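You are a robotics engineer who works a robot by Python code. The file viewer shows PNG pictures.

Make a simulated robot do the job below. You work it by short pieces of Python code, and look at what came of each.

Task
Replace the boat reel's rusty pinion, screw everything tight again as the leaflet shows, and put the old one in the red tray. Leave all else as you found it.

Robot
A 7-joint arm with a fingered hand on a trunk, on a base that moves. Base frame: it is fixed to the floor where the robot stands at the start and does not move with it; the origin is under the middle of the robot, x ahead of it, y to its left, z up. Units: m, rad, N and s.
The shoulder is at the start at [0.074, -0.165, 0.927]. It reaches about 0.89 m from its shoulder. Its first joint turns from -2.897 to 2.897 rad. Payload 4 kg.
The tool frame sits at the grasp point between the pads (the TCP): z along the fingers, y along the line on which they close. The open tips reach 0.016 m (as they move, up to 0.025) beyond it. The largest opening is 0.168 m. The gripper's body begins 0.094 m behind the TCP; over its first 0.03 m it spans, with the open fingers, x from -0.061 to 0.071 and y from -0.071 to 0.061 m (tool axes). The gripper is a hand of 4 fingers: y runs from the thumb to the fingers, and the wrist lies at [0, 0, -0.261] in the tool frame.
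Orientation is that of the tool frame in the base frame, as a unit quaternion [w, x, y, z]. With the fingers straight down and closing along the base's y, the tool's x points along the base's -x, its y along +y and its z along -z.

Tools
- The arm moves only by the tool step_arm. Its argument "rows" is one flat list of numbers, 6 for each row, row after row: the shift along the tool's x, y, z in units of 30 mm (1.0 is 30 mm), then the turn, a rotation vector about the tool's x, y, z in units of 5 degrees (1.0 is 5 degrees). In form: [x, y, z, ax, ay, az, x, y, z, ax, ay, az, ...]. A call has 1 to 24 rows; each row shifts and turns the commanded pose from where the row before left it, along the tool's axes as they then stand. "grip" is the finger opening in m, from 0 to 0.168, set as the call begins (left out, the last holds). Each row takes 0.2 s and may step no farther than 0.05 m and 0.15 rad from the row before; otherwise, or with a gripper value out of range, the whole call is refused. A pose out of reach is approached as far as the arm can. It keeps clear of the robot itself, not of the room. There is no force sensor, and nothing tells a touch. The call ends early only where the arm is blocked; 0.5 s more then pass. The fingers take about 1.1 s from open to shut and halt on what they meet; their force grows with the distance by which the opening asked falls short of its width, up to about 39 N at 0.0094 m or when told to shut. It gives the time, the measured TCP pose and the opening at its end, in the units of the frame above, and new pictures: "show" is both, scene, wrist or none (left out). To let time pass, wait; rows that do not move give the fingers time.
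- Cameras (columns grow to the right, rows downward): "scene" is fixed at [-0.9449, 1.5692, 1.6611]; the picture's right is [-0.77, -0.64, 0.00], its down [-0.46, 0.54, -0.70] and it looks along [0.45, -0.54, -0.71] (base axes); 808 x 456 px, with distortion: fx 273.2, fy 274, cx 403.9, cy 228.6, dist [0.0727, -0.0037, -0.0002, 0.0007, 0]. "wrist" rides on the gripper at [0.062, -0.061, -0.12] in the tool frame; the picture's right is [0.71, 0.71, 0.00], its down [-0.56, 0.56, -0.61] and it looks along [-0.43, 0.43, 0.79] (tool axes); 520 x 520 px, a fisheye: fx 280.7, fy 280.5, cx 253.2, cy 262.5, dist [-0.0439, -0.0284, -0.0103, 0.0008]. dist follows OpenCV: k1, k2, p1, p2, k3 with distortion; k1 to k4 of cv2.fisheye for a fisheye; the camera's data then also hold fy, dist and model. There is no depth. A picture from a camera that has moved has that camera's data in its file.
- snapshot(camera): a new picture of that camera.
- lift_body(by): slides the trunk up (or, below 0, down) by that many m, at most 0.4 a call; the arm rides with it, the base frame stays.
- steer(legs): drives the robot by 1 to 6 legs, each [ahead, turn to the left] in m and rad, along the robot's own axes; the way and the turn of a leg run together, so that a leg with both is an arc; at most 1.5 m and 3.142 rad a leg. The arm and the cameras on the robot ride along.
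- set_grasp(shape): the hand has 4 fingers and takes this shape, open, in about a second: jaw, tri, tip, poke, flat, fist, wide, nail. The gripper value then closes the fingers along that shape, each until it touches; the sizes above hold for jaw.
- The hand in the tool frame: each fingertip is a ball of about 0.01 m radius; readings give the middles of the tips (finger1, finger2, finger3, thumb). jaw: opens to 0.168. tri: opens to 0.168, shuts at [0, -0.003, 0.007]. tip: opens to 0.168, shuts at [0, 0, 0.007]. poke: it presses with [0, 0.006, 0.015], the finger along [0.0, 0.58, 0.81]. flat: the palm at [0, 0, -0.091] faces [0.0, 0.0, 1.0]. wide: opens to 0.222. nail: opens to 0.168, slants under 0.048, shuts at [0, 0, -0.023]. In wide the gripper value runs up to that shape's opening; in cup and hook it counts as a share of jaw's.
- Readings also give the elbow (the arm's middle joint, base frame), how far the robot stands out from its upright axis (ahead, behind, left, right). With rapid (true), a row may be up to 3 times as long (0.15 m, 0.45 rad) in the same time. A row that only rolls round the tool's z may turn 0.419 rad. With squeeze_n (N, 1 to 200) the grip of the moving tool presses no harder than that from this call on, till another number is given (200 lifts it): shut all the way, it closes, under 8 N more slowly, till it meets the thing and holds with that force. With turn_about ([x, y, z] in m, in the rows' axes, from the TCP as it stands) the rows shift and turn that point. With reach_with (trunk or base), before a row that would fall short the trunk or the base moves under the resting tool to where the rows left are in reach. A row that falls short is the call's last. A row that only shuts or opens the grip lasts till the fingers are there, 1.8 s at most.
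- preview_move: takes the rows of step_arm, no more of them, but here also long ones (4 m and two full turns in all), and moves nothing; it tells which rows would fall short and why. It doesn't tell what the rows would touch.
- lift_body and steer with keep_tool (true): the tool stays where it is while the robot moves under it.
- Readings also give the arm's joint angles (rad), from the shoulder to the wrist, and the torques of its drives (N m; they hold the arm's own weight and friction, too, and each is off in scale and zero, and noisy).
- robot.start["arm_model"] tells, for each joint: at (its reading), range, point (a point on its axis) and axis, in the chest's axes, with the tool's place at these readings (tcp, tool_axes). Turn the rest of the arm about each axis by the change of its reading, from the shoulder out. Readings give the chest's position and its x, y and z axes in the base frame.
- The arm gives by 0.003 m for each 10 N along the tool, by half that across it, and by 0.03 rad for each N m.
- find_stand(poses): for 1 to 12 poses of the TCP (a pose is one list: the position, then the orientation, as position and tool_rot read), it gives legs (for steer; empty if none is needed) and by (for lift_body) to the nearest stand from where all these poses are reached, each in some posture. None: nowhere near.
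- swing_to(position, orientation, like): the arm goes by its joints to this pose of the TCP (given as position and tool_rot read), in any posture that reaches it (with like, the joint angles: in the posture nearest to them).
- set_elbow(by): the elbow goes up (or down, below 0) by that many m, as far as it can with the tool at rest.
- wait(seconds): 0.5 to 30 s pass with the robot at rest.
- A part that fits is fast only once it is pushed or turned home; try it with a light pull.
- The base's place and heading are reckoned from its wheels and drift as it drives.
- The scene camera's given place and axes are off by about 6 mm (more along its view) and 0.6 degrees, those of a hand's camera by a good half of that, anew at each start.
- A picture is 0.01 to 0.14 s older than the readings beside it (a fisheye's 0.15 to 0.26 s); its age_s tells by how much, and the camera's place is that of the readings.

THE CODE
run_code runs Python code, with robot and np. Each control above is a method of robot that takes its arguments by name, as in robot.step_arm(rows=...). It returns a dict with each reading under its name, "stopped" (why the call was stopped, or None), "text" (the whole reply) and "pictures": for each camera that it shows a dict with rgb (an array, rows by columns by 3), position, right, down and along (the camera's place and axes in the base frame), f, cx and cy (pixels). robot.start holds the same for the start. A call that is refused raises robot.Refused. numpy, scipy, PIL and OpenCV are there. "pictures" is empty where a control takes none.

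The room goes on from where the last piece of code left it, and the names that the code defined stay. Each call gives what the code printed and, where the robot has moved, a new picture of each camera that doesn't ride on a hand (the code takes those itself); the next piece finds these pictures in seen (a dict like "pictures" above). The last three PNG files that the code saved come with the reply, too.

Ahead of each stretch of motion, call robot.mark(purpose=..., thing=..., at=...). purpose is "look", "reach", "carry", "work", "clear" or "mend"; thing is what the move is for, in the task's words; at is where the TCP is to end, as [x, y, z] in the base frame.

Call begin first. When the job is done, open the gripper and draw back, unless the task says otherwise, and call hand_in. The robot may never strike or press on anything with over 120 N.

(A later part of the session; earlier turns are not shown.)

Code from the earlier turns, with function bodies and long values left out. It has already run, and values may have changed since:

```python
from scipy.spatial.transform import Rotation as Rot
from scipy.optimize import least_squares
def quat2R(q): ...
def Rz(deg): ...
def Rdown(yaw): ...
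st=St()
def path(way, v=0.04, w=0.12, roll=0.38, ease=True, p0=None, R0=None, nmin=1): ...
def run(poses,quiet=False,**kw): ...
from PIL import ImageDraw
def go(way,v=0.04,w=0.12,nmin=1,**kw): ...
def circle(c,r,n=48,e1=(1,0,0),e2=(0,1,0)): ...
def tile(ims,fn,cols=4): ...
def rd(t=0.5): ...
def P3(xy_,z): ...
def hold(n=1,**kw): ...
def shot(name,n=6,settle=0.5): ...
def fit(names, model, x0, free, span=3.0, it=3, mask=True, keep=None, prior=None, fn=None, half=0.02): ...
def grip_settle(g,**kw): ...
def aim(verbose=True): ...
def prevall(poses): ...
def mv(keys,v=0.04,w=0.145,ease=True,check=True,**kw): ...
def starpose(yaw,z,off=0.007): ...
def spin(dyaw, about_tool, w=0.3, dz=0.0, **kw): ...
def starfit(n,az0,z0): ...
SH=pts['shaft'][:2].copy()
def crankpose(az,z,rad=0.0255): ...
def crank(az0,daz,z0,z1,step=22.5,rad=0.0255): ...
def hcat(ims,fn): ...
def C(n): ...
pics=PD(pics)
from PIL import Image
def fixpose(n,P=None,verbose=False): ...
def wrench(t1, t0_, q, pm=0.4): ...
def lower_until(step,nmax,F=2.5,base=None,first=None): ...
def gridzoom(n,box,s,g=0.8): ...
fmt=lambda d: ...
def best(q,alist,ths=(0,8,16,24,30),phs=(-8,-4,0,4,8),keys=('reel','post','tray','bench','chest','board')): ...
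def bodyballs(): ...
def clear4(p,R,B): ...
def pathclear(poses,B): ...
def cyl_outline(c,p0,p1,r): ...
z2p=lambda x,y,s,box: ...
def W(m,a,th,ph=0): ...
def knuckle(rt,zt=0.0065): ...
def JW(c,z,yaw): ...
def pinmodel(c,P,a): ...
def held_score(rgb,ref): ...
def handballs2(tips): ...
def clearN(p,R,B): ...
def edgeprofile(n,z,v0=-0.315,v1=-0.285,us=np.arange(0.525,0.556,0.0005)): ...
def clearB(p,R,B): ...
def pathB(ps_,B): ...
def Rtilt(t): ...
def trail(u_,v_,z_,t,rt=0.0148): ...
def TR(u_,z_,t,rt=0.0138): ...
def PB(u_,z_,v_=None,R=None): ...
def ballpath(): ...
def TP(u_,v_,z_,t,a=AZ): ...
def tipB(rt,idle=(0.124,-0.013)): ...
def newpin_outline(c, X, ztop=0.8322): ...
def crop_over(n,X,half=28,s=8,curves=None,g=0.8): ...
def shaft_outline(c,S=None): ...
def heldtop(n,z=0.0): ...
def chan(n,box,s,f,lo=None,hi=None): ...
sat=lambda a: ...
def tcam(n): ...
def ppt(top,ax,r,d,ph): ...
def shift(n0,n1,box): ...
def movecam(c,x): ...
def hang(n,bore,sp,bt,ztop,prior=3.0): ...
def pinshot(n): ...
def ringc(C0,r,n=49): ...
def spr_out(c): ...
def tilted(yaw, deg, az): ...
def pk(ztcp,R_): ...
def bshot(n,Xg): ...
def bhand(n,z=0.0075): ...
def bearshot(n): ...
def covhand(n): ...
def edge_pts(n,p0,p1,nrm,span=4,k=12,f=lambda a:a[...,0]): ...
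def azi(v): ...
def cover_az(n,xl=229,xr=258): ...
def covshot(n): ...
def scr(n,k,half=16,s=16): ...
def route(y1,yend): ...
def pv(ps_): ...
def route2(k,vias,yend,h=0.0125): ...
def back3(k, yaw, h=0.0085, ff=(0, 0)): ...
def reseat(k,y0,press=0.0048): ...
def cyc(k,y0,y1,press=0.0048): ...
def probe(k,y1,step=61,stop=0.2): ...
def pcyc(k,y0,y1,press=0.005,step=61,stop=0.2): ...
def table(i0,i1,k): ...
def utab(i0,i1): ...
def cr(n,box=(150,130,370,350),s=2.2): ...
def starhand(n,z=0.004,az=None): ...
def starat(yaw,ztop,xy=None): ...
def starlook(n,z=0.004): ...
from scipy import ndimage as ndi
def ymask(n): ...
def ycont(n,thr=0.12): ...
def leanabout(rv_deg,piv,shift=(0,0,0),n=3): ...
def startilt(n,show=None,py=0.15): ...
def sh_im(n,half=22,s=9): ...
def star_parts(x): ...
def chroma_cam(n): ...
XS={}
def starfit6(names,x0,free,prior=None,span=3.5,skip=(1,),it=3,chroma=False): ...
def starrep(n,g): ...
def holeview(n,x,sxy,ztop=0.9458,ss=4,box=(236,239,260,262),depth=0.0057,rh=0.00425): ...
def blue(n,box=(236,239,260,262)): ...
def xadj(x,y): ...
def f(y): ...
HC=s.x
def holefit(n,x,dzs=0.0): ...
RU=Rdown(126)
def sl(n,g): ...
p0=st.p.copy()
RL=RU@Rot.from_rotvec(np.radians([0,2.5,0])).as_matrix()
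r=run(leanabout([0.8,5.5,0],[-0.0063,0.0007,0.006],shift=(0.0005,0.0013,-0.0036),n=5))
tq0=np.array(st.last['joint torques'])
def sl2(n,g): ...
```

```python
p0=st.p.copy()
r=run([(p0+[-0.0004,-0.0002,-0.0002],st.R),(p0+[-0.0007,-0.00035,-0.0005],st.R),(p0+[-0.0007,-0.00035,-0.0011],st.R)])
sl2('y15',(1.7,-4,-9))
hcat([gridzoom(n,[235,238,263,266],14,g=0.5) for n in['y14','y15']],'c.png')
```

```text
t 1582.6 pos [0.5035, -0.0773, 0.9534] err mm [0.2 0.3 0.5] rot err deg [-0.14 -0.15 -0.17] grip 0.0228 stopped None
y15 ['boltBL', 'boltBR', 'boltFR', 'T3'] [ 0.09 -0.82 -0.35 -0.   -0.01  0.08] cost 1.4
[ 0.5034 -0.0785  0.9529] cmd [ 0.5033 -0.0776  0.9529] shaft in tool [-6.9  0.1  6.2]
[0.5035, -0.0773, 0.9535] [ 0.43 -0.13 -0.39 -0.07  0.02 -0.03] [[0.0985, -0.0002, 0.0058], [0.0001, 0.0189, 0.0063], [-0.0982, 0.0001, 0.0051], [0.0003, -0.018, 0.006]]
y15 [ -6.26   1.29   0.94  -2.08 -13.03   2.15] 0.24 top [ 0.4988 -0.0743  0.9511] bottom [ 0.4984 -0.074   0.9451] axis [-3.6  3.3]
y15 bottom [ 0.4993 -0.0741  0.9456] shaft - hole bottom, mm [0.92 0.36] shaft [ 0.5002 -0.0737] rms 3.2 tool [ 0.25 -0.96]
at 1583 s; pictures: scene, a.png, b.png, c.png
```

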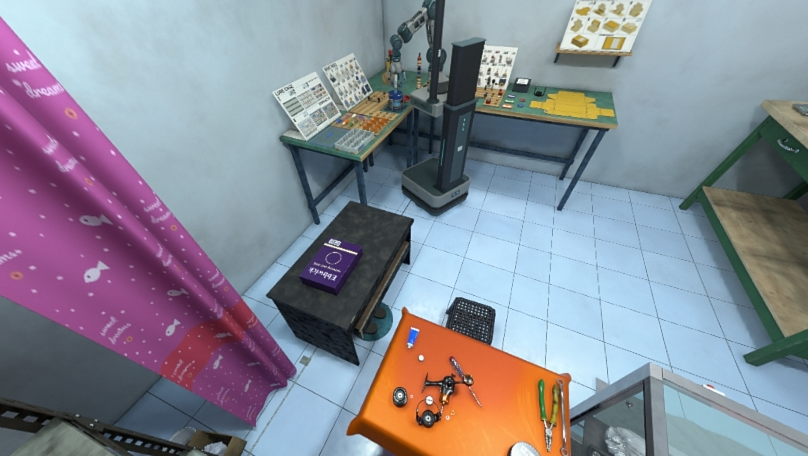

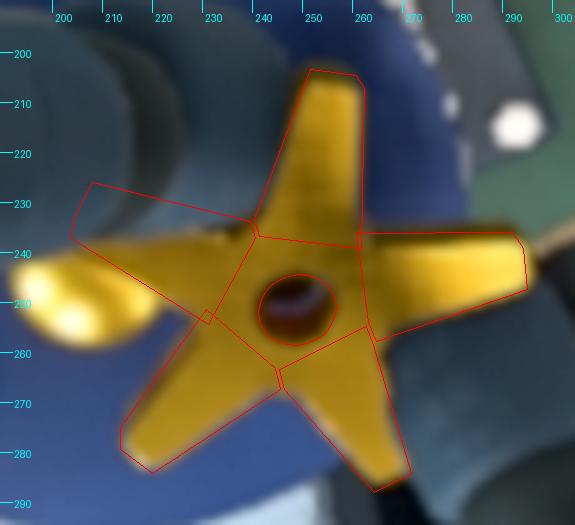

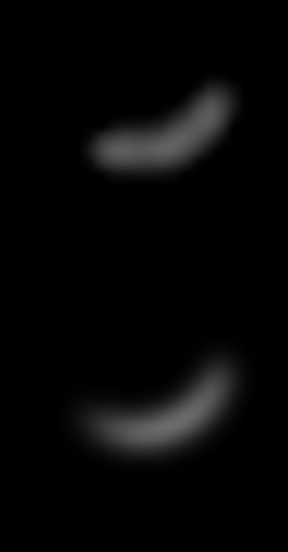

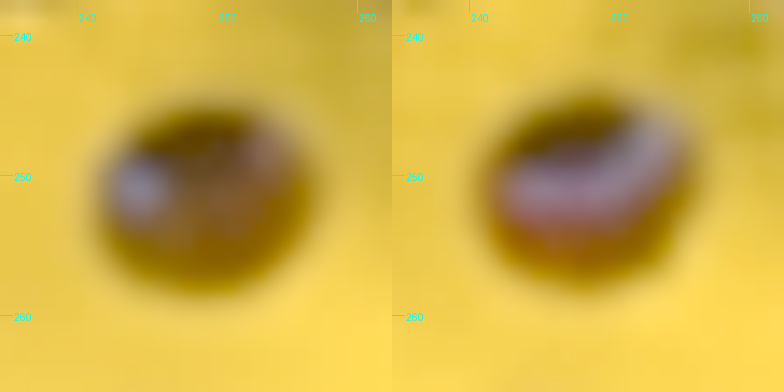

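```python
def regi(n1,n2,box):
    a=np.asarray(pics[n1]['rgb'],np.float32); b=np.asarray(pics[n2]['rgb'],np.float32)
    u,v=np.meshgrid(np.arange(box[0],box[2],dtype=np.float32),np.arange(box[1],box[3],dtype=np.float32))
    A=a[box[1]:box[3],box[0]:box[2]]
    def f(x):
        B=np.stack([ndi.map_coordinates(b[...,k],[v+x[1],u+x[0]],order=3) for k in range(3)],2); return (B*x[2]-A).ravel()
    s=least_squares(f,[0.01,0.01,1],loss='soft_l1',f_scale=5,diff_step=None); return np.round(s.x,2)
for nm,box in [('cap',[188,246,215,264]),('cover R',[268,185,290,230]),('cover bottom',[170,285,240,305]),('bolt',[284,205,304,225]),('finger2',[190,180,245,232]),('thumb',[280,262,325,305]),('LL arm',[208,266,236,290]),('LR arm',[252,268,275,292]),('R arm',[275,230,300,256]),('T arm',[244,198,268,222])]:
    print(nm,regi('y14','y15',box))
hcat([gridzoom(n,[235,238,263,266],16,g=1.0) for n in['y13','y14','y15']],'a.png')
for n in['y14','y15']:
    a=np.asarray(pics[n]['rgb'],float); print(n); print(np.round(a[244:256,241:257,2]).astype(int))
```

```text
cap [-0.86 -0.03  0.98]
cover R [-0.09  0.04  1.  ]
cover bottom [-0.15 -0.    0.99]
bolt [-0.11 -0.21  0.98]
finger2 [-0.22 -0.37  1.  ]
thumb [-0.05  0.01  0.99]
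LL arm [-0.62 -0.12  0.99]
LR arm [-0.12  0.16  1.05]
R arm [-0.42 -0.26  0.94]
T arm [-0.34 -0.32  0.99]
y14
[[16 16 16 14 15 16 17 16 16 16 15 14 14 14 14 12]
 [16 18 18 16 14 12 10  8  7  8  8 10 12 16 18 17]
 [17 20 18 13  8  4  0  0  0  0  0  2 10 17 21 19]
 [21 22 18  9  1  0  0  0  0  0  0  2 10 18 20 20]
 [23 24 20 10  1  0  0  0  0  2  2  7 15 17 16 14]
 [23 24 24 21 15  8  4  2  3  2  4  8 14 14 10  7]
 [22 24 32 39 34 21  9  4  3  4  5  6  8  8  4  3]
 [21 23 34 47 45 29 13  6  5  6  6  5  4  3  1  0]
 [18 17 26 37 36 24 11  6  4  6  5  4  2  0  0  0]
 [15  9 11 19 19 12  8  4  3  3  3  2  1  0  0  0]
 [13  4  2  5  6  5  4  3  1  1  2  1  0  0  0  1]
 [14  5  0  0  0  1  1  1  0  0  0  0  0  0  0  6]]
y15
[[16 18 18 16 15 13  9  7  6  7 12 16 18 17 14 12]
 [16 18 16 13  9  6  2  0  0  1  7 15 22 23 19 15]
 [16 16 11  5  0  0  0  0  0  0  4 17 29 30 25 18]
 [14 11  4  0  0  0  0  0  0  4 13 28 39 36 26 18]
 [11  4  0  0  0  2  5  6  8 15 24 37 43 36 22 14]
 [ 7  2  3  8 12 14 14 16 20 29 36 41 40 29 14  9]
 [ 5  6 15 25 30 32 31 32 36 41 42 38 30 18  7  6]
 [ 5  9 22 35 42 43 41 42 44 43 37 28 17  7  1  3]
 [ 5  6 17 29 35 36 35 34 35 31 24 14  6  0  0  4]
 [ 5  2  7 15 19 19 19 19 18 16 11  4  0  0  2  9]
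 [ 7  0  0  2  6  7  6  6  5  5  3  0  0  0  6 15]
 [10  1  0  0  0  2  1  1  0  0  0  0  0  0 10 20]]
at 1583 s; pictures: a.png
```

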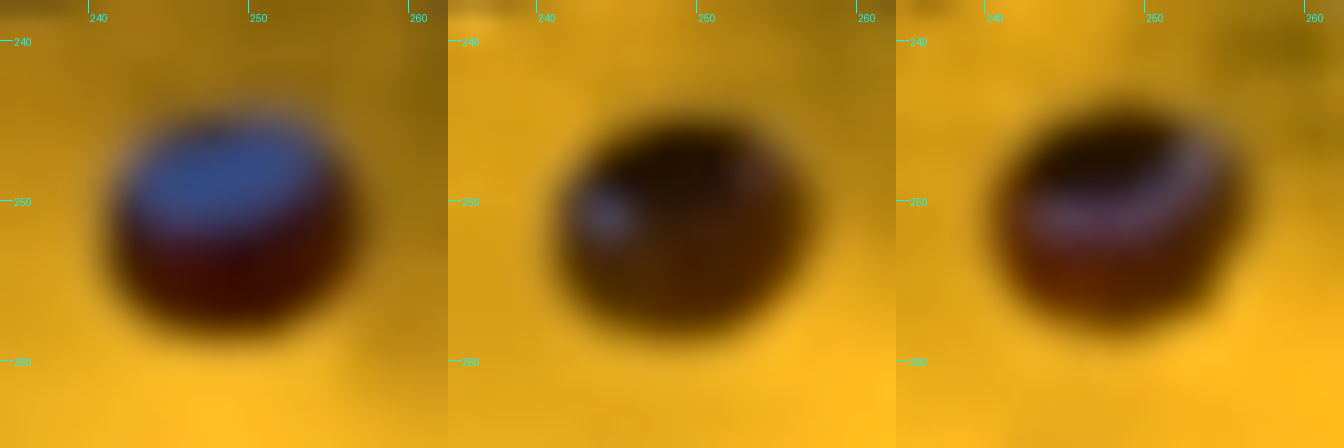

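```python
p0=st.p.copy()
r=run([(p0+[0,0,-0.0005*k],st.R) for k in(1,2,3)])
print(wrench(r['joint torques'],tq0,r['joint angles'],pm=0.15)[0])
sl2('y16',(1.5,-3.5,-10))
hcat([gridzoom(n,[235,238,263,266],14,g=0.7) for n in['y15','y16']],'c.png')
def regall(a,b):
    for nm,box in [('cover R',[268,185,290,230]),('cover bottom',[170,285,240,305]),('finger2',[190,180,245,232]),('thumb',[280,262,325,305]),('LL arm',[208,266,236,290]),('LR arm',[252,268,275,292]),('R arm',[275,230,300,256]),('T arm',[244,198,268,222])]: print(nm,regi(a,b,box)[:2],end='; ')
regall('y15','y16')
```

```text
t 1583.9 pos [0.5028, -0.0765, 0.9516] err mm [-0.5  1.1  0.2] rot err deg [-0.14 -0.15 -0.17] grip 0.0228 stopped None
[ 0.37  0.36 -0.82 -0.17 -0.05 -0.05]
y16 ['boltBL', 'boltBR', 'boltFR', 'T3'] [ 0.93 -1.66  0.08 -0.01 -0.02  0.09] cost 2.1
[ 0.5033 -0.0784  0.9516] cmd [ 0.5033 -0.0776  0.9514] shaft in tool [-6.6  0.1  4.9]
[0.5028, -0.0764, 0.9515] [ 0.11 -0.07  0.04 -0.04 -0.08 -0.01] [[0.0985, -0.0002, 0.0058], [0.0001, 0.0189, 0.0063], [-0.0982, 0.0001, 0.0051], [0.0003, -0.018, 0.006]]
y16 [ -6.24   1.29   0.91  -2.66 -12.01   2.02] 0.27 top [ 0.4987 -0.0743  0.9498] bottom [ 0.4984 -0.0741  0.9438] axis [-3.5  2.2]
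y16 bottom [ 0.4992 -0.0742  0.9443] shaft - hole bottom, mm [-1.8  -0.03] shaft [ 0.4974 -0.0742] rms 0.0 tool [-1.04  1.47]
cover R [ 0.09 -0.  ]; cover bottom [-0.03  0.91]; finger2 [0.01 0.  ]; thumb [0.01 0.01]; LL arm [ 0.   -0.21]; LR arm [0.01 0.01]; R arm [0.07 0.  ]; T arm [-0.    0.01];
at 1584 s; pictures: scene, a.png, b.png, c.png
```

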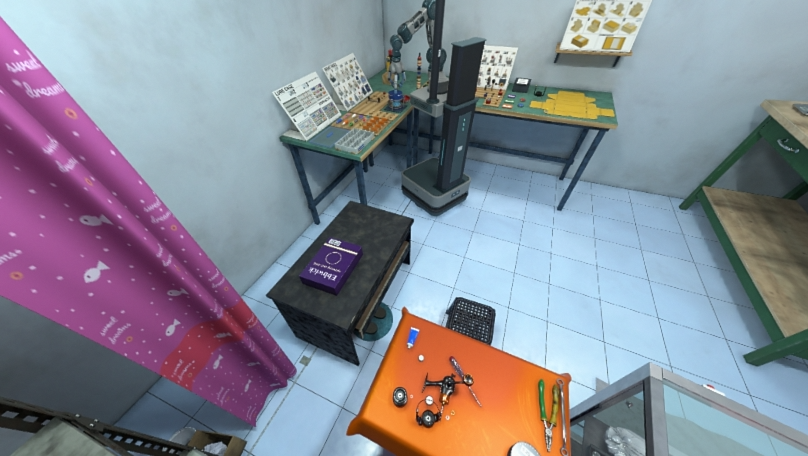

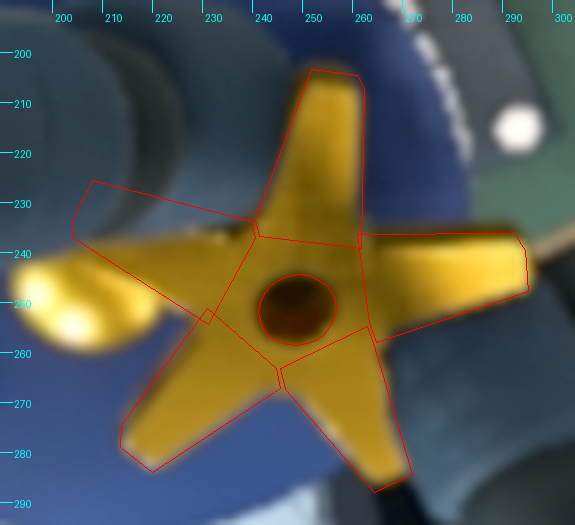

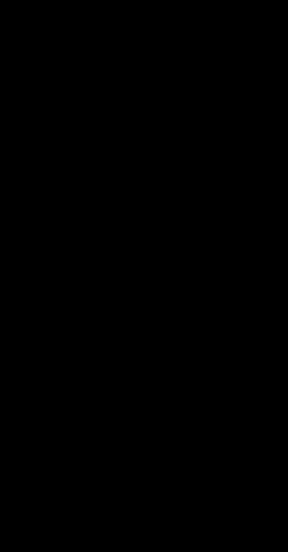

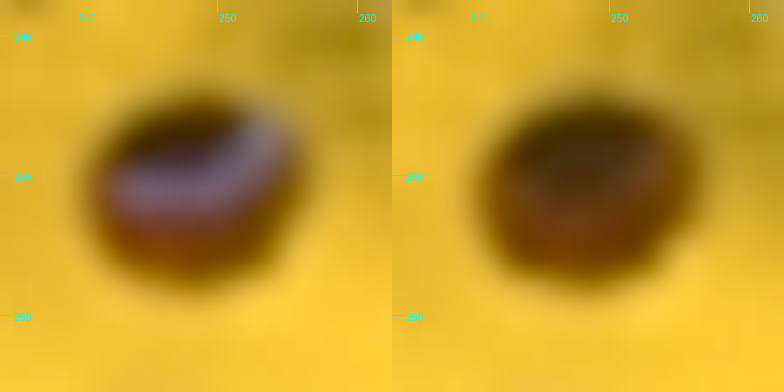

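```python
p0=st.p.copy()
r=run([(p0+[0,0,-0.0007*k],st.R) for k in(1,2,3,4)])
print(wrench(r['joint torques'],tq0,r['joint angles'],pm=0.15)[0])
sl('y17',(1.5,-3.5,-10))
regall('y16','y17')
```

```text
t 1585.5 pos [0.5027, -0.0773, 0.9481] err mm [-0.6  0.3 -0.5] rot err deg [-0.09 -0.31 -0.16] grip 0.0228 stopped None
[ 0.11 -0.01 -0.72  0.03 -0.05 -0.01]
y17 ['boltBL', 'boltBR', 'boltFR', 'T3'] [ 0.73 -1.11  0.08  0.01 -0.03  0.07] cost 2.2
[ 0.5031 -0.0783  0.9479] cmd [ 0.5033 -0.0776  0.9486] shaft in tool [-5.9 -0.   1.3]
[0.5027, -0.0773, 0.9482] [ 0.2  -0.04  0.8   0.02  0.01 -0.02] [[0.0985, -0.0002, 0.0058], [0.0001, 0.0189, 0.0063], [-0.0982, 0.0001, 0.0051], [0.0003, -0.018, 0.006]]
y17 [ -6.2    1.28   0.4   -0.97 -10.62   1.93] 0.25 top [ 0.4986 -0.0741  0.9466] bottom [ 0.4984 -0.0739  0.9406] axis [-1.3  2. ]
cover R [ 0.3  -0.01]; cover bottom [-0.07  2.77]; finger2 [0.01 0.01]; thumb [0.01 0.01]; LL arm [-0.    0.01]; LR arm [0.01 0.01]; R arm [0.03 0.01]; T arm [0.01 0.01];
at 1586 s; pictures: scene, a.png
```

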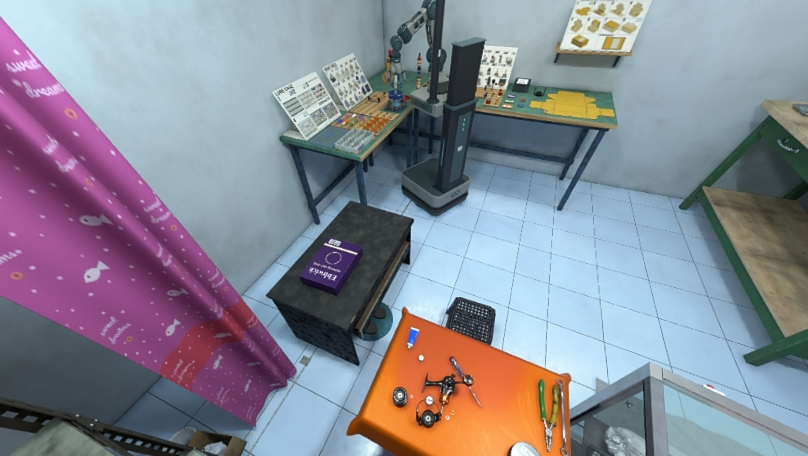

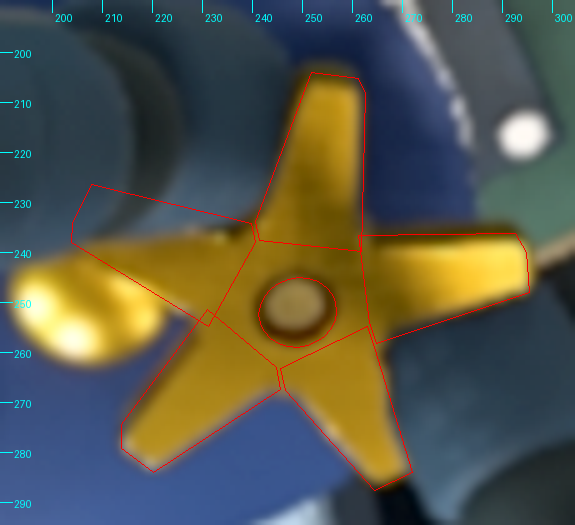

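```python
c=C('y17'); line=np.array([[170,296],[200,299],[230,294],[255,281]],float)
def cov(x): return [circle((x[0],x[1],0.9075),x[2])]
for n in['y17','y3']:
    x=fit([n],cov,[0.484,-0.052,0.056],[0,1,2],span=8,it=4,half=0.08,keep=lambda n,j,c,q,x:np.linalg.norm(q-[248,250],axis=1)>30); print(x,fit.rms)
fit.ims[0].save('a.png')
c=C('y17'); f3=c['tcp']+c['Rt']@np.array(st.last['fingertips'][2]); print(f3,np.linalg.norm(f3[:2]-x[:2]))
Image.fromarray(np.clip(pics['y17']['rgb'],0,255).astype(np.uint8)).resize((1040,1040)).save('b.png')
```

```text
[ 0.4854 -0.0481  0.0579] 0.5619057875665874
[ 0.4907 -0.0494  0.0531] 0.5994644089405483
[ 0.4466 -0.0001  0.9288] 0.06612842607669879
at 1586 s; pictures: a.png, b.png
```

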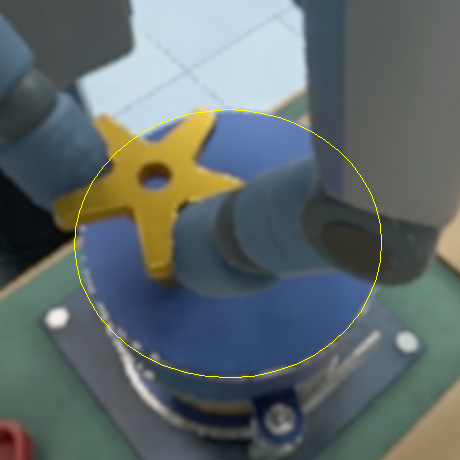

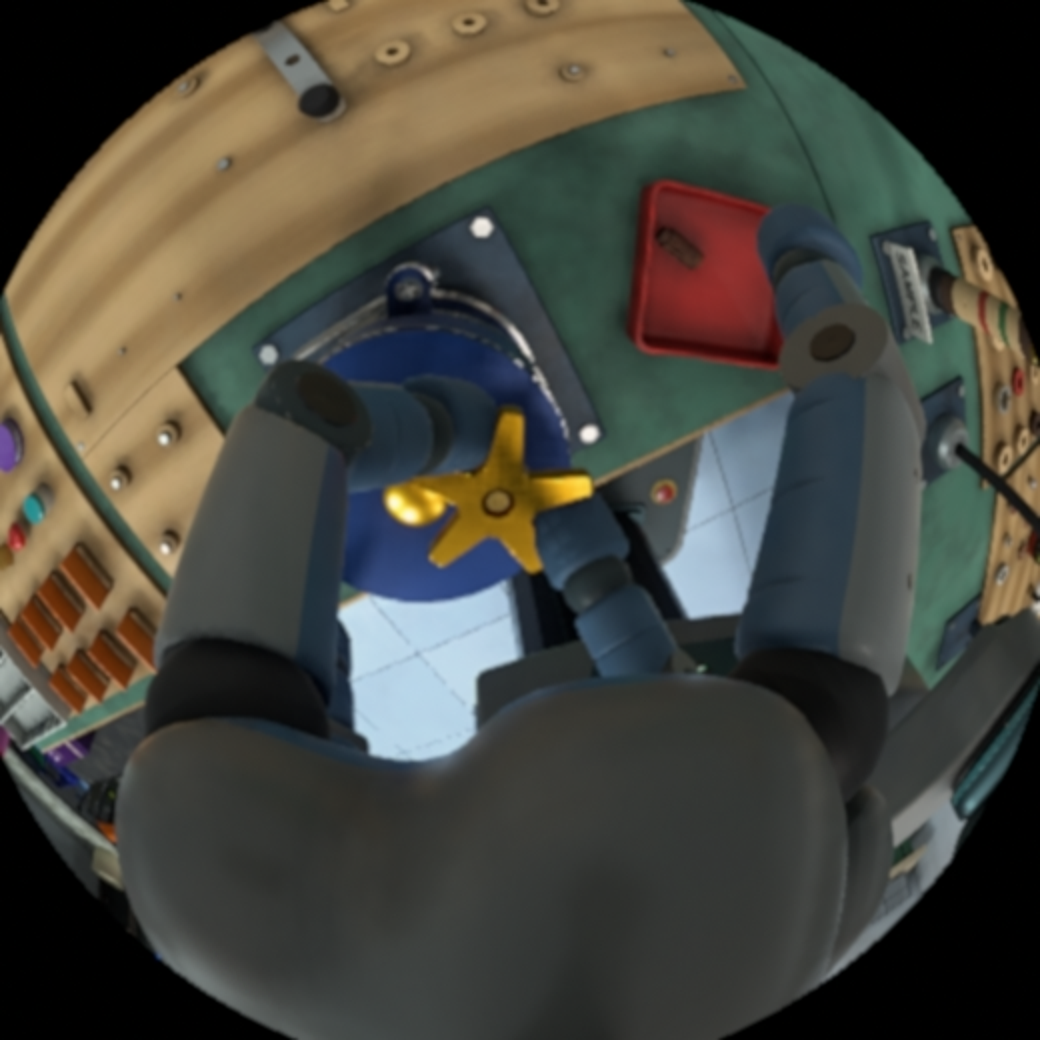

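```python
p0=st.p.copy()
r=run([(p0+[0.0001,0,-0.0013*k],st.R) for k in range(1,8)])
print(wrench(r['joint torques'],tq0,r['joint angles'],pm=0.15)[0])
sl('y18',(1.5,-3.5,-10))
regall('y17','y18')
```

```text
t 1587.7 pos [0.5032, -0.0771, 0.9386] err mm [-0.2  0.5 -0.9] rot err deg [-0.14 -0.14 -0.02] grip 0.0228 stopped None
[ 1.08 -0.41 -0.5  -0.   -0.01  0.01]
y18 ['boltBL', 'boltBR', 'boltFR', 'T3'] [-0.05 -0.89  0.34  0.02 -0.02  0.04] cost 1.4
[ 0.5031 -0.0785  0.9394] cmd [ 0.5034 -0.0776  0.9395] shaft in tool [-4.8 -0.4 -7.2]
[0.5032, -0.0771, 0.9387] [ 0.95 -0.72  0.41  0.02  0.   -0.01] [[0.0985, -0.0002, 0.0058], [0.0001, 0.0189, 0.0063], [-0.0982, 0.0001, 0.0051], [0.0003, -0.018, 0.006]]
y18 [ -6.     1.28   0.18  -1.15 -11.54   2.15] 0.25 top [ 0.4986 -0.0745  0.9383] bottom [ 0.4984 -0.0742  0.9323] axis [-1.9  2.7]
cover R [0.04 0.01]; cover bottom [-0.01  7.14]; finger2 [-0.    0.04]; thumb [0.01 0.01]; LL arm [-0.    0.24]; LR arm [0.04 0.07]; R arm [-0.01  0.07]; T arm [-0.04  0.31];
at 1588 s; pictures: scene, a.png
```

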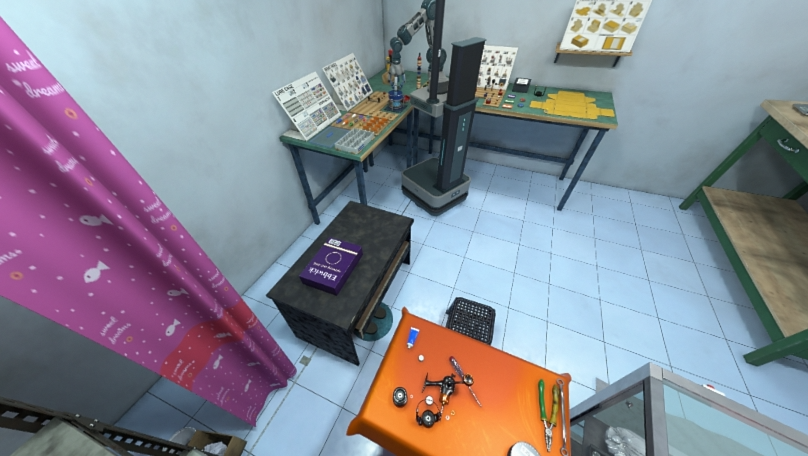

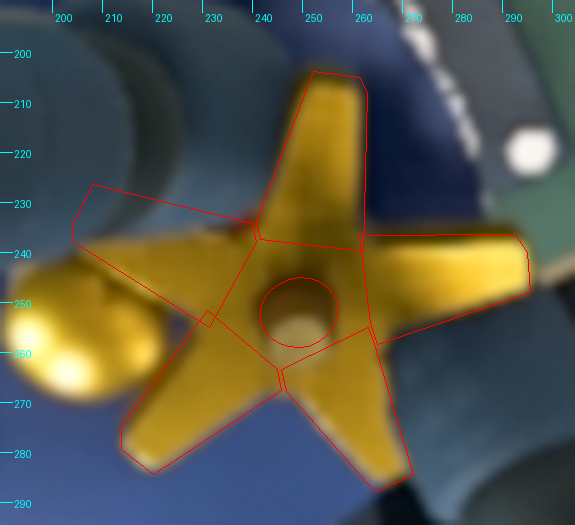

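```python
base=np.array(st.last['joint torques'])
lower_until(0.001,4,F=2.5,base=base,first=0.0035)
sl('y19',(1.5,-3.8,-10))
regall('y18','y19')
```

```text
z cmd 0.9360 meas 0.9353 [ 0.33  1.12 -1.4   0.02 -0.07 -0.02]
  z cmd 0.9350 meas 0.9344 [ 0.48  0.79 -1.05  0.   -0.1  -0.03]
  z cmd 0.9340 meas 0.9344 [ 0.07  0.83  0.85 -0.02 -0.07  0.01]
  z cmd 0.9330 meas 0.9332 [ 0.95  2.24 -3.69 -0.12  0.03  0.02]
y19 ['boltBL', 'boltBR', 'boltFR', 'T3'] [-0.21 -0.56  0.63  0.01 -0.01  0.07] cost 1.4
[ 0.503  -0.0778  0.9336] cmd [ 0.5034 -0.0776  0.933 ] shaft in tool [ -3.4  -0.1 -12.8]
[0.5037, -0.0768, 0.9333] [ 1.76  1.28 -3.25 -0.01 -0.05 -0.02] [[0.0985, -0.0002, 0.0058], [0.0001, 0.0189, 0.0063], [-0.0982, 0.0001, 0.0051], [0.0004, -0.0187, 0.0048]]
y19 [ -5.67   1.31  -0.99   0.29 -11.66   1.95] 0.3 top [ 0.4986 -0.074   0.9338] bottom [ 0.4985 -0.0736  0.9278] axis [-0.8  3.5]
cover R [0.44 0.  ]; cover bottom [0.05 0.08]; finger2 [0.36 0.68]; thumb [0.08 0.02]; LL arm [0.53 1.28]; LR arm [0.73 1.1 ]; R arm [0.86 1.12]; T arm [0.54 0.65];
at 1591 s; pictures: scene, a.png
```

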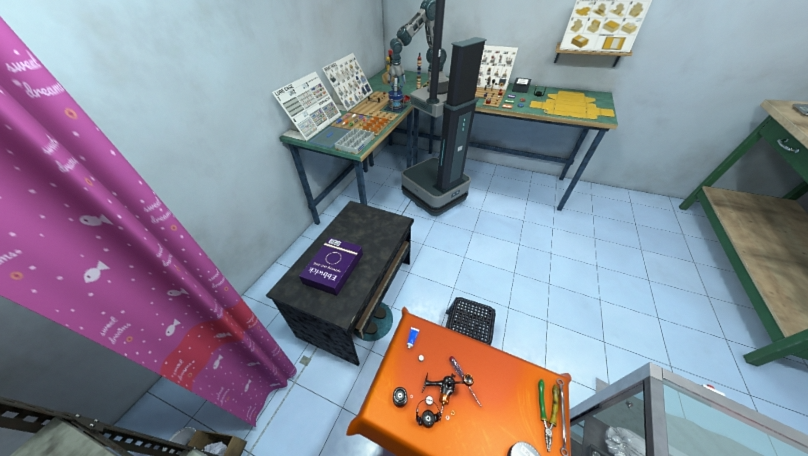

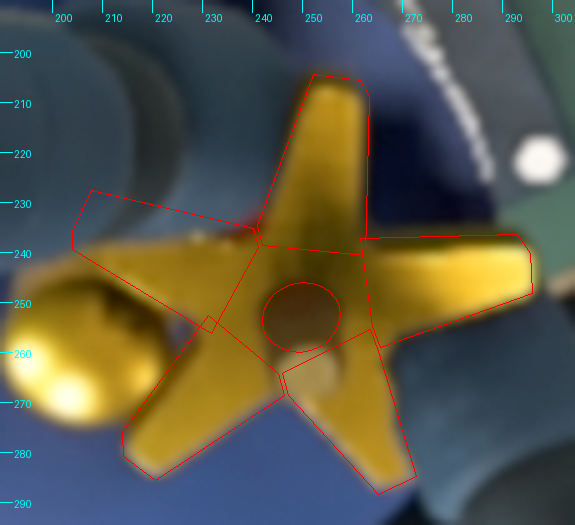

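```python
robot.mark(purpose='work',thing='star',at=[0.497,-0.079,0.9335])
piv=np.array([-0.0053,0.0007,0.002]); cH=st.p+st.R@piv; R0_=st.R.copy(); print(cH)
N=11; P=[]
for k in range(1,N+1):
    s=k/N; R_=Rz(-70*s)@R0_@Rot.from_rotvec(np.radians([0,-min(2.5,2.5*k/2),0])).as_matrix(); P.append((cH+[0,0,-0.0003*s]-R_@piv,R_))
prevall(P); r=run(P); st.yaw=56
print(r['joint torques'],r['fingertips'])
shot('y20'); fixpose('y20',verbose=True); starrep('y20',(1.7,-4.8,-9)).save('a.png'); print(st.last['joint torques'])
```

```text
[ 0.4999 -0.074   0.9302]
t 1593.3 pos [0.4964, -0.0782, 0.932] err mm [-1.2  0.4 -0.4] rot err deg [-0.44  0.02  0.13] grip 0.0233 stopped None
[0.53, 1.31, -14.51, -6.17, 0.23, -0.51, 0.02] [[0.0985, -0.0002, 0.0058], [0.0001, 0.0189, 0.0063], [-0.0982, 0.0001, 0.0051], [0.0004, -0.0187, 0.0048]]
y20 ['boltBR', 'boltFR', 'T1', 'T2', 'T3'] [ 1.19 -0.42  0.48 -0.01 -0.06  0.07] cost 2.5
y20 [-5.33  1.35 -2.38  0.06 -7.15  0.73] 0.24 top [ 0.4992 -0.0735  0.9346] bottom [ 0.4994 -0.0735  0.9286] axis [1.6 0.4]
[-0.15, 0.82, -14.79, -5.92, 0.33, -0.53, 0.03]
at 1594 s; pictures: scene, a.png
```

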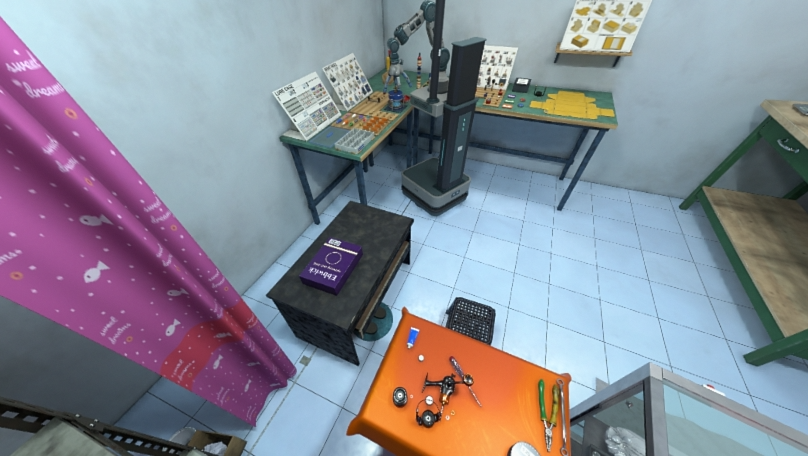

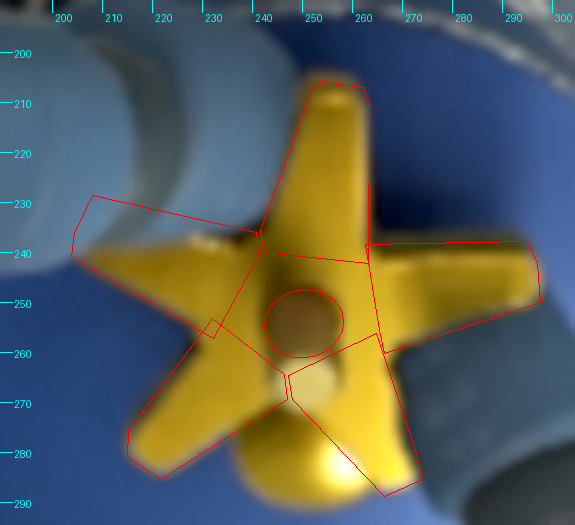

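```python
robot.mark(purpose='work',thing='star',at=[0.535,-0.105,0.942])
aim(True)
r=hold(grip=0.046,quiet=True); print(r['fingertips'])
RY=Rdown(56)
r=run(path([(np.array([st.p[0]+0.002,st.p[1]-0.001,0.9405]),RY)],v=0.004,w=0.04,nmin=3),grip=0.12); print(r['fingertips'])
shot('y21'); fixpose('y21',verbose=True)
x=starfit('y21',56,0.9344); print(x[2],np.degrees(x[3])%72,fit.rms); fit.ims[0].save('a.png'); print(st.last['fingertips'])
```

```text
aim-tracked mm [-0.2  1.2 -0.2]
[[0.1234, -0.0004, -0.0131], [0.0004, 0.0321, 0.0069], [-0.1229, 0.0004, -0.0113], [0.0, -0.0335, 0.006]]
t 1596.5 pos [0.5009, -0.0799, 0.9406] err mm [ 1.5 -1.5  0.1] rot err deg [-0.1  -0.05  0.31] grip 0.1194 stopped None
[[0.1234, -0.0004, -0.0131], [0.0002, 0.0686, 0.0067], [-0.1246, 0.0004, -0.012], [0.0003, -0.0694, 0.0067]]
y21 ['boltBR', 'boltFR', 'T1', 'T2'] [ 0.21 -1.01 -0.22 -0.   -0.02  0.04] cost 1.4
0.9342652811877137 56.928098552392356 0.25707850930938037
[[0.1234, -0.0004, -0.0131], [0.0002, 0.0686, 0.0067], [-0.1246, 0.0004, -0.012], [0.0003, -0.0694, 0.0067]]
at 1597 s; pictures: scene, a.png
```

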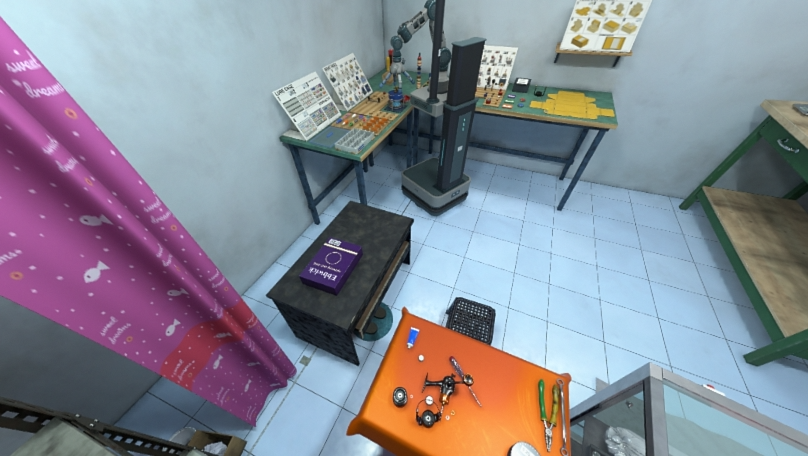

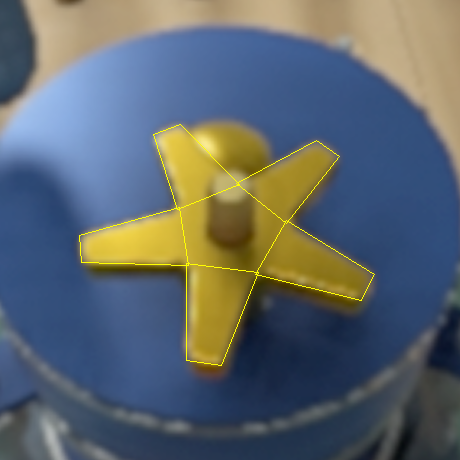

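```python
aim(True)
r=go([(crankpose(165,0.9358,0.042),RY),(crankpose(165,0.9358),RY)],v=0.014)
r=crank(165,-540,0.9358,0.9355); print(r['joint torques'],r['fingertips'])
shot('y22'); fixpose('y22',verbose=True)
best=[]
for a in range(0,72,12):
    x=starfit('y22',a,0.933); best.append((fit.rms,x[2],np.degrees(x[3])%72,fit.ims[0]))
best.sort(key=lambda t:t[0]); print([np.round(b[:3],4) for b in best]); best[0][3].save('a.png')
```

```text
aim-tracked mm [-0.1 -0.4 -0.7]
t 1598.5 pos [0.5321, -0.1071, 0.9414] err mm [ 0.  -1.3 -1.1] rot err deg [-0.26 -0.01  0.31] grip 0.1199 stopped None
t 1603.8 pos [0.5828, -0.1213, 0.9425] err mm [-0.1 -0.6  1.3] rot err deg [-0.26 -0.01  0.05] grip 0.1164 stopped None
[-0.48, -0.13, -16.17, -5.53, -0.02, 0.25, -0.03] [[0.1234, -0.0004, -0.0131], [0.0, 0.0658, 0.0065], [-0.1246, 0.0004, -0.012], [0.0003, -0.0694, 0.0067]]
y22 ['boltBL', 'boltBR', 'boltFR', 'T3'] [-0.25 -1.11 -0.66  0.02 -0.04  0.09] cost 2.7
[array([ 0.169 ,  0.933 , 29.9052]), array([ 0.2246,  0.933 , 29.9616]), array([ 0.6892,  0.9291, 56.0036]), array([ 0.7694,  0.9369, 14.9079]), array([ 0.9572,  0.9351, 49.7129]), array([ 0.9662,  0.9314, 69.6043])]
at 1604 s; pictures: scene, a.png
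```

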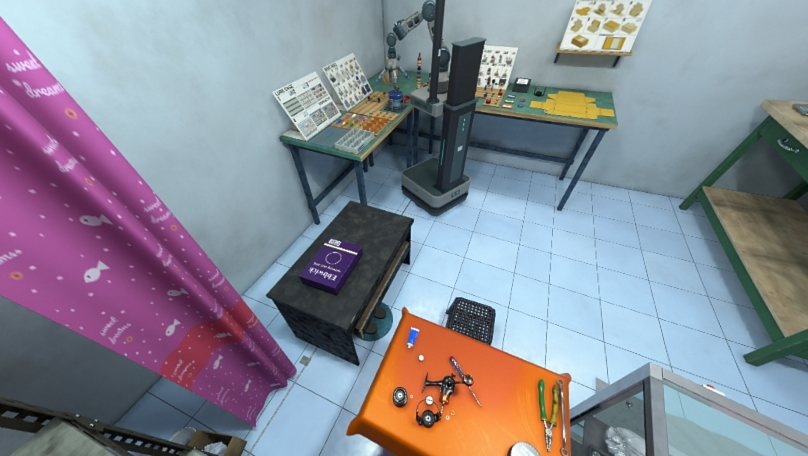

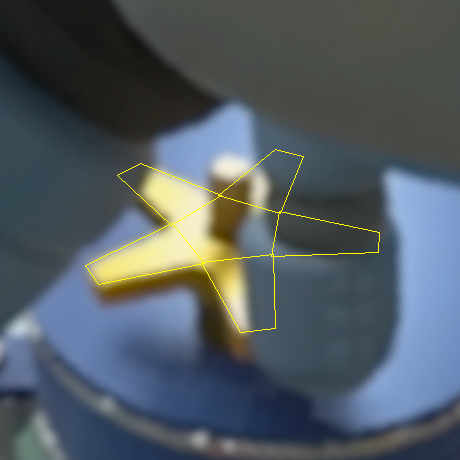

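```python
aim(True)
def crank2(az0,daz,z0,z1,step=22.5,rad=0.0255,f=np.array([0.0002,0.0672,0.0067])):
    n=int(np.ceil(abs(daz)/step)); P=[]
    for k in range(1,n+1):
        az=np.radians(az0+daz*k/n); P.append((P3(SH+rad*np.array([np.cos(az),np.sin(az)]),z0+(z1-z0)*k/n)-Rdown(st.yaw)@f,Rdown(st.yaw)))
    prevall(P[:17]); return run(P)
r=crank2(-375,-495,0.9353,0.935); print(r['joint torques'],r['fingertips'])
def starmeas(n,z0):
    shot(n); fixpose(n,verbose=True); best=[]
    for a in range(0,72,12):
        x=starfit(n,a,z0); best.append((fit.rms,x[2],np.degrees(x[3])%72,fit.ims[0]))
    best.sort(key=lambda t:t[0]); print([np.round(b[:3],4) for b in best[:3]]); best[0][3].save('a.png'); print(st.last['joint torques'],st.last['fingertips'])
starmeas('y23',0.9317)
```

```text
aim-tracked mm [-0.1 -0.3  0.1]
t 1609.3 pos [0.5357, -0.1284, 0.9423] err mm [ 2.3 -4.1  0.6] rot err deg [-0.36 -0.06 -0.05] grip 0.1105 stopped None
[-3.69, -3.26, -13.34, -5.6, -2.19, -0.07, 0.01] [[0.1234, -0.0004, -0.0131], [-0.0003, 0.06, 0.0076], [-0.1246, 0.0004, -0.012], [0.0003, -0.0694, 0.0067]]
y23 ['boltBR', 'boltFR', 'T1'] [ 1.67 -1.08  0.19 -0.01 -0.02 -0.  ] cost 1.0
[array([ 0.2537,  0.9313, 57.8362]), array([ 0.2573,  0.9312, 57.8606]), array([ 0.5358,  0.9259, 41.1068])]
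[-3.73, -4.64, -13.82, -5.16, -2.62, -0.09, 0.05] [[0.1234, -0.0004, -0.0131], [-0.0004, 0.0634, 0.0068], [-0.1246, 0.0004, -0.012], [0.0003, -0.0694, 0.0067]]
at 1610 s; pictures: scene, a.png
```

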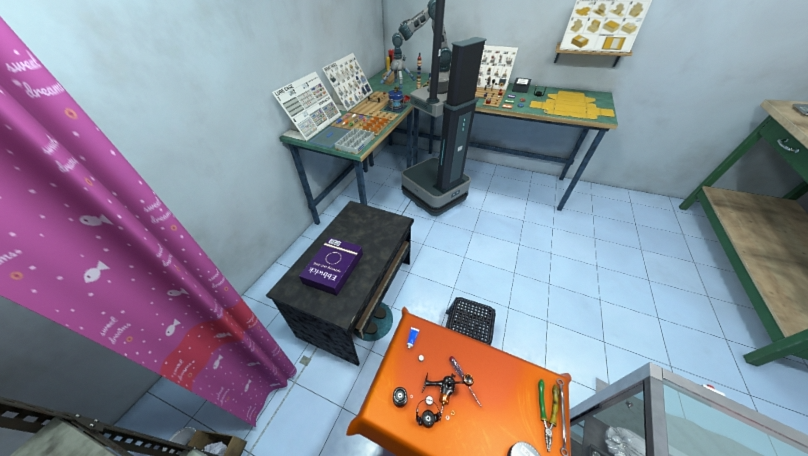

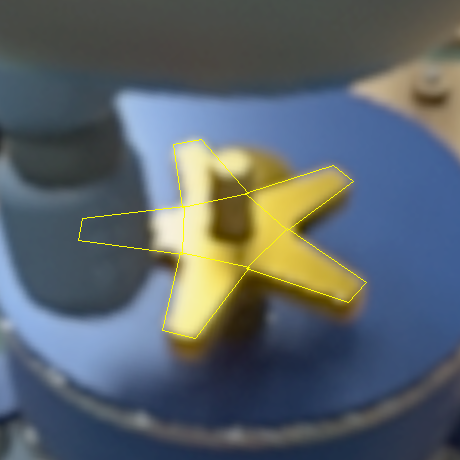

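```python
YS=129.0
robot.mark(purpose='reach',thing='star',at=list(np.round(starpose(YS,0.9375),4)))
aim(True)
f_=np.array([0.0002,0.0672,0.0067]); at=lambda az,r_,z:P3(SH+r_*np.array([np.cos(np.radians(az)),np.sin(np.radians(az))]),z)-RY@f_
r=run([(at(236,0.026,0.9355),RY),(at(238,0.03,0.941),RY),(at(238,0.033,0.947),RY)],quiet=True)
r=mv([(starpose(YS,0.953),YS),(starpose(YS,0.945),YS,0.005)],v=0.012,grip=0.048)
shot('y24'); fixpose('y24',verbose=True); x=starfit('y24',57.8,0.931); print(x[2],np.degrees(x[3])%72,fit.rms); fit.ims[0].save('a.png')
c=C('y24'); print(c['tcp'],st.p,'shaft in tool',np.round((P3([0.4997,-0.074],0.931)-c['tcp'])@c['Rt']*1000,1),st.last['joint angles'],st.last['fingertips'])
```

```text
aim-tracked mm [-1.6  0.4  0.4]
t 1614.0 pos [0.5028, -0.0792, 0.9455] err mm [-1.3  0.4  0.5] rot err deg [-0.15 -0.05  0.18] grip 0.0492 stopped None
y24 ['boltBL', 'boltBR', 'boltFR'] [ 1.41 -1.5  -0.14  0.01 -0.02  0.05] cost 2.3
0.9309476130720984 53.08170448986888 0.5054625986753649
[ 0.504  -0.0807  0.9453] [ 0.5041 -0.0796  0.945 ] shaft in tool [-7.9 -0.9 14.2] [0.754, -1.925, 0.155, 2.096, 0.007, 0.89, -2.843] [[0.1251, 0.0005, -0.0136], [-0.0001, 0.0334, 0.0054], [-0.1232, -0.0004, -0.0134], [-0.0003, -0.0338, 0.0068]]
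at 1615 s; pictures: scene, a.png
```

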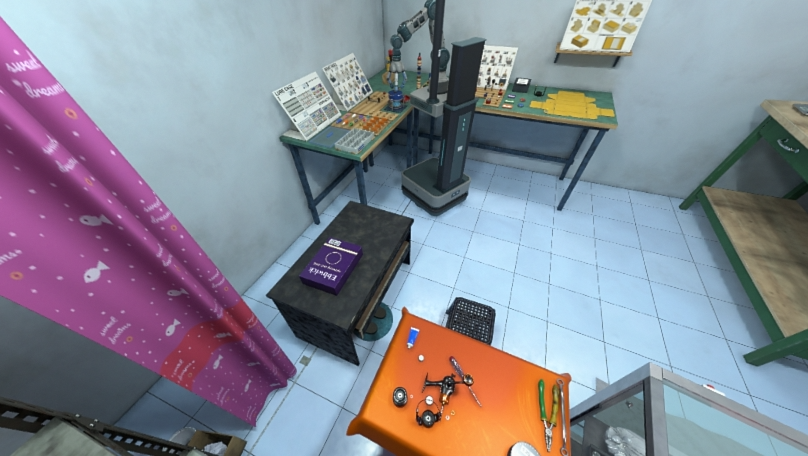

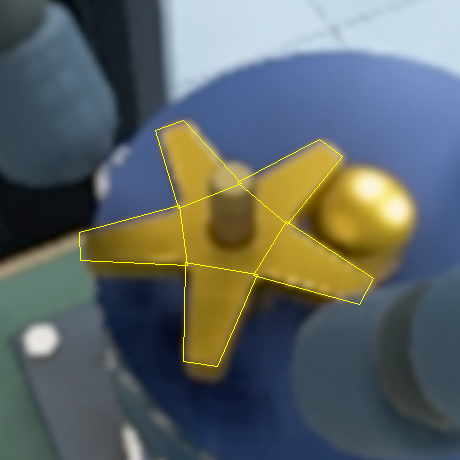

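```python
r=mv([(st.p+[0.0004,0.001,-0.0098],127.5)],v=0.004)
robot.mark(purpose='work',thing='star',at=list(np.round(starpose(90,0.935),4)))
r=grip_settle(0.0,squeeze_n=22); print(r['fingertips'],r['joint torques']); tq0=np.array(r['joint torques'])
PIV=[-0.0072,0.0003,0.006]
for i in range(3):
    r=spin(-7,PIV,w=0.12); print(round(st.yaw,1),'q7',r['joint angles'][6],'tq7',r['joint torques'][6],r['fingertips'][1],r['fingertips'][3],round(azi(-quat2R(r['tool_rot'])[:,0]),1))
    if abs(r['joint torques'][6])>0.6: break
shot('y25'); fixpose('y25',verbose=True); x=starfit('y25',st.yaw+3,0.931); print(x[2],np.degrees(x[3]),fit.rms); fit.ims[0].save('a.png'); print(st.last['joint torques'])
```

```text
t 1615.6 pos [0.5035, -0.0788, 0.9357] err mm [-1.  -0.2  0.5] rot err deg [-0.1  -0.21  0.04] grip 0.0492 stopped None
[[0.1101, 0.0007, -0.0018], [0.0005, 0.0194, 0.006], [-0.1088, 0.0, -0.0008], [-0.0004, -0.0167, 0.0057]] [1.15, 1.11, -14.88, -5.48, 0.32, 0.26, -0.09]
120.5 q7 -2.705 tq7 0.35 [0.0005, 0.0194, 0.006] [-0.0004, -0.0167, 0.0057] 121.3
113.5 q7 -2.611 tq7 0.88 [0.0005, 0.0194, 0.006] [-0.0008, -0.019, 0.0057] 115.7
y25 ['boltBR', 'boltFR'] [ 0.63 -0.3  -0.4   0.01 -0.02  0.1 ] cost 2.9
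0.9315374402734644 124.62892595016284 0.33128506635432586
[2.15, 0.71, -13.43, -3.3, 0.28, 1.23, 0.89]
at 1620 s; pictures: scene, a.png
```

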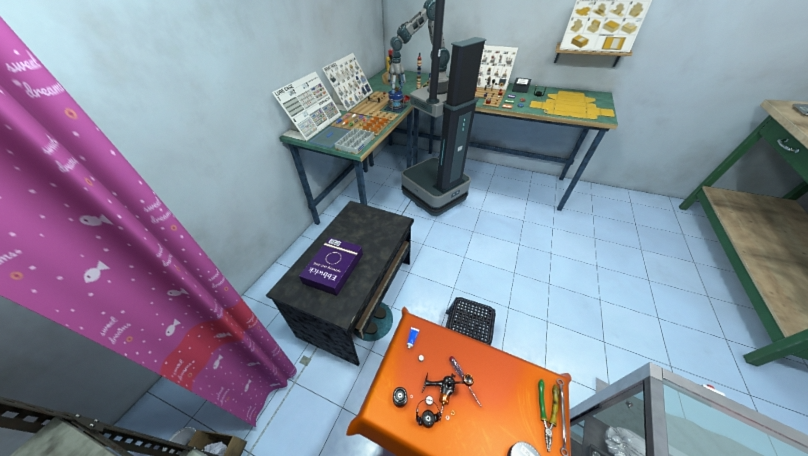

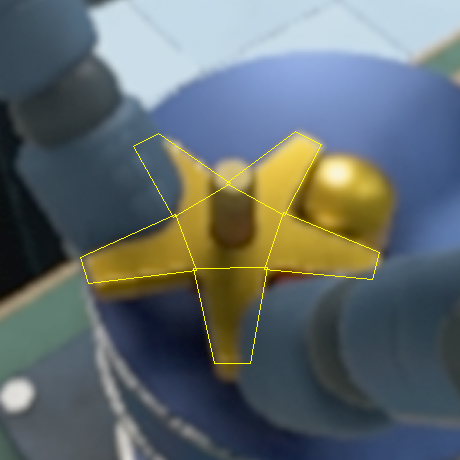

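```python
ims=[]
for n in ['c0','c1','c2','c3','n16','h1','h2','h3','h4','h5']:
    c=C(n); print(n,np.round(c['tcp'],4),pics[n]['last']['clock'] if 'last' in pics[n] else None,np.round(azi(-c['Rt'][:,0]),1),pics[n].get('last',{}).get('fingertips'))
    im=gridzoom(n,[120,110,380,370],1.5) if False else Image.fromarray(np.clip(pics[n]['rgb'],0,255).astype(np.uint8)).crop((130,110,390,370)).resize((390,390),Image.BICUBIC); ImageDraw.Draw(im).text((5,370),n,fill='yellow'); ims.append(im)
tile(ims,'a.png',5)
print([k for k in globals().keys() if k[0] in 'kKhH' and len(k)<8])
```

```text
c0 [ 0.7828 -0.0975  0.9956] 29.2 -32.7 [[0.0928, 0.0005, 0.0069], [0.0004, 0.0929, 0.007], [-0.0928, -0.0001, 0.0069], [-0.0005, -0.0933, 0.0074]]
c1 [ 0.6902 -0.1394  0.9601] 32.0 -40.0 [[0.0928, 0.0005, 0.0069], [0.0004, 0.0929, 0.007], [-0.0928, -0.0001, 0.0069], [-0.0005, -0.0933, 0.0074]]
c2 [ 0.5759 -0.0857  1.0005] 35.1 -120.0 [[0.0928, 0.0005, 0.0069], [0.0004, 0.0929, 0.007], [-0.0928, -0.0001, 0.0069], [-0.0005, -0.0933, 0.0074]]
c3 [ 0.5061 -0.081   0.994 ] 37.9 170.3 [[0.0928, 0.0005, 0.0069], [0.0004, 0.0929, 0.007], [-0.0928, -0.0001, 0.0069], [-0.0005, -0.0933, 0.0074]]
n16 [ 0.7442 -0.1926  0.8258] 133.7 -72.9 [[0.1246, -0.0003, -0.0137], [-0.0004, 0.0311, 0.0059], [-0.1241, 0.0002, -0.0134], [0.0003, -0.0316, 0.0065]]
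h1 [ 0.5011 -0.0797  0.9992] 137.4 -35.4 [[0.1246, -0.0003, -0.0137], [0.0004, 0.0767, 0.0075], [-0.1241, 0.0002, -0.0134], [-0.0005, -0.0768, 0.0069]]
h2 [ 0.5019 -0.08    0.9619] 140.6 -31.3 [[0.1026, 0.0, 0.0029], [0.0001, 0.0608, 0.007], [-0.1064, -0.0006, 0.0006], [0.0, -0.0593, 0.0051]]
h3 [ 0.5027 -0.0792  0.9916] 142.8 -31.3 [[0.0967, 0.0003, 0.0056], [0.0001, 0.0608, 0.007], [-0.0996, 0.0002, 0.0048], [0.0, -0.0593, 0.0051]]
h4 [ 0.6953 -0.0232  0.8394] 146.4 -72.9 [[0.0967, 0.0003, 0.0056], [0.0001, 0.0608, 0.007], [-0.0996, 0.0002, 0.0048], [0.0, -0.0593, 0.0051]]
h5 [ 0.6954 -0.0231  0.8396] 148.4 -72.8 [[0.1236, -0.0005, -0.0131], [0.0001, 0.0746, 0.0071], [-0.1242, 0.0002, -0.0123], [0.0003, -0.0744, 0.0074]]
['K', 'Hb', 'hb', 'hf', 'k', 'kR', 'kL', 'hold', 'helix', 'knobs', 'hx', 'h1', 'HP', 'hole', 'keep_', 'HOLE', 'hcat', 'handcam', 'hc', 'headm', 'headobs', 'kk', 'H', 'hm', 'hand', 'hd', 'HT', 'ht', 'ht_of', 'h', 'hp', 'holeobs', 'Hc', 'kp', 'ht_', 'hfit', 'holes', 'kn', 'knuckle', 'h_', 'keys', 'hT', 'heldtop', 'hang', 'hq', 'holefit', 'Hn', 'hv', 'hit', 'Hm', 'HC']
at 1620 s; pictures: a.png
```

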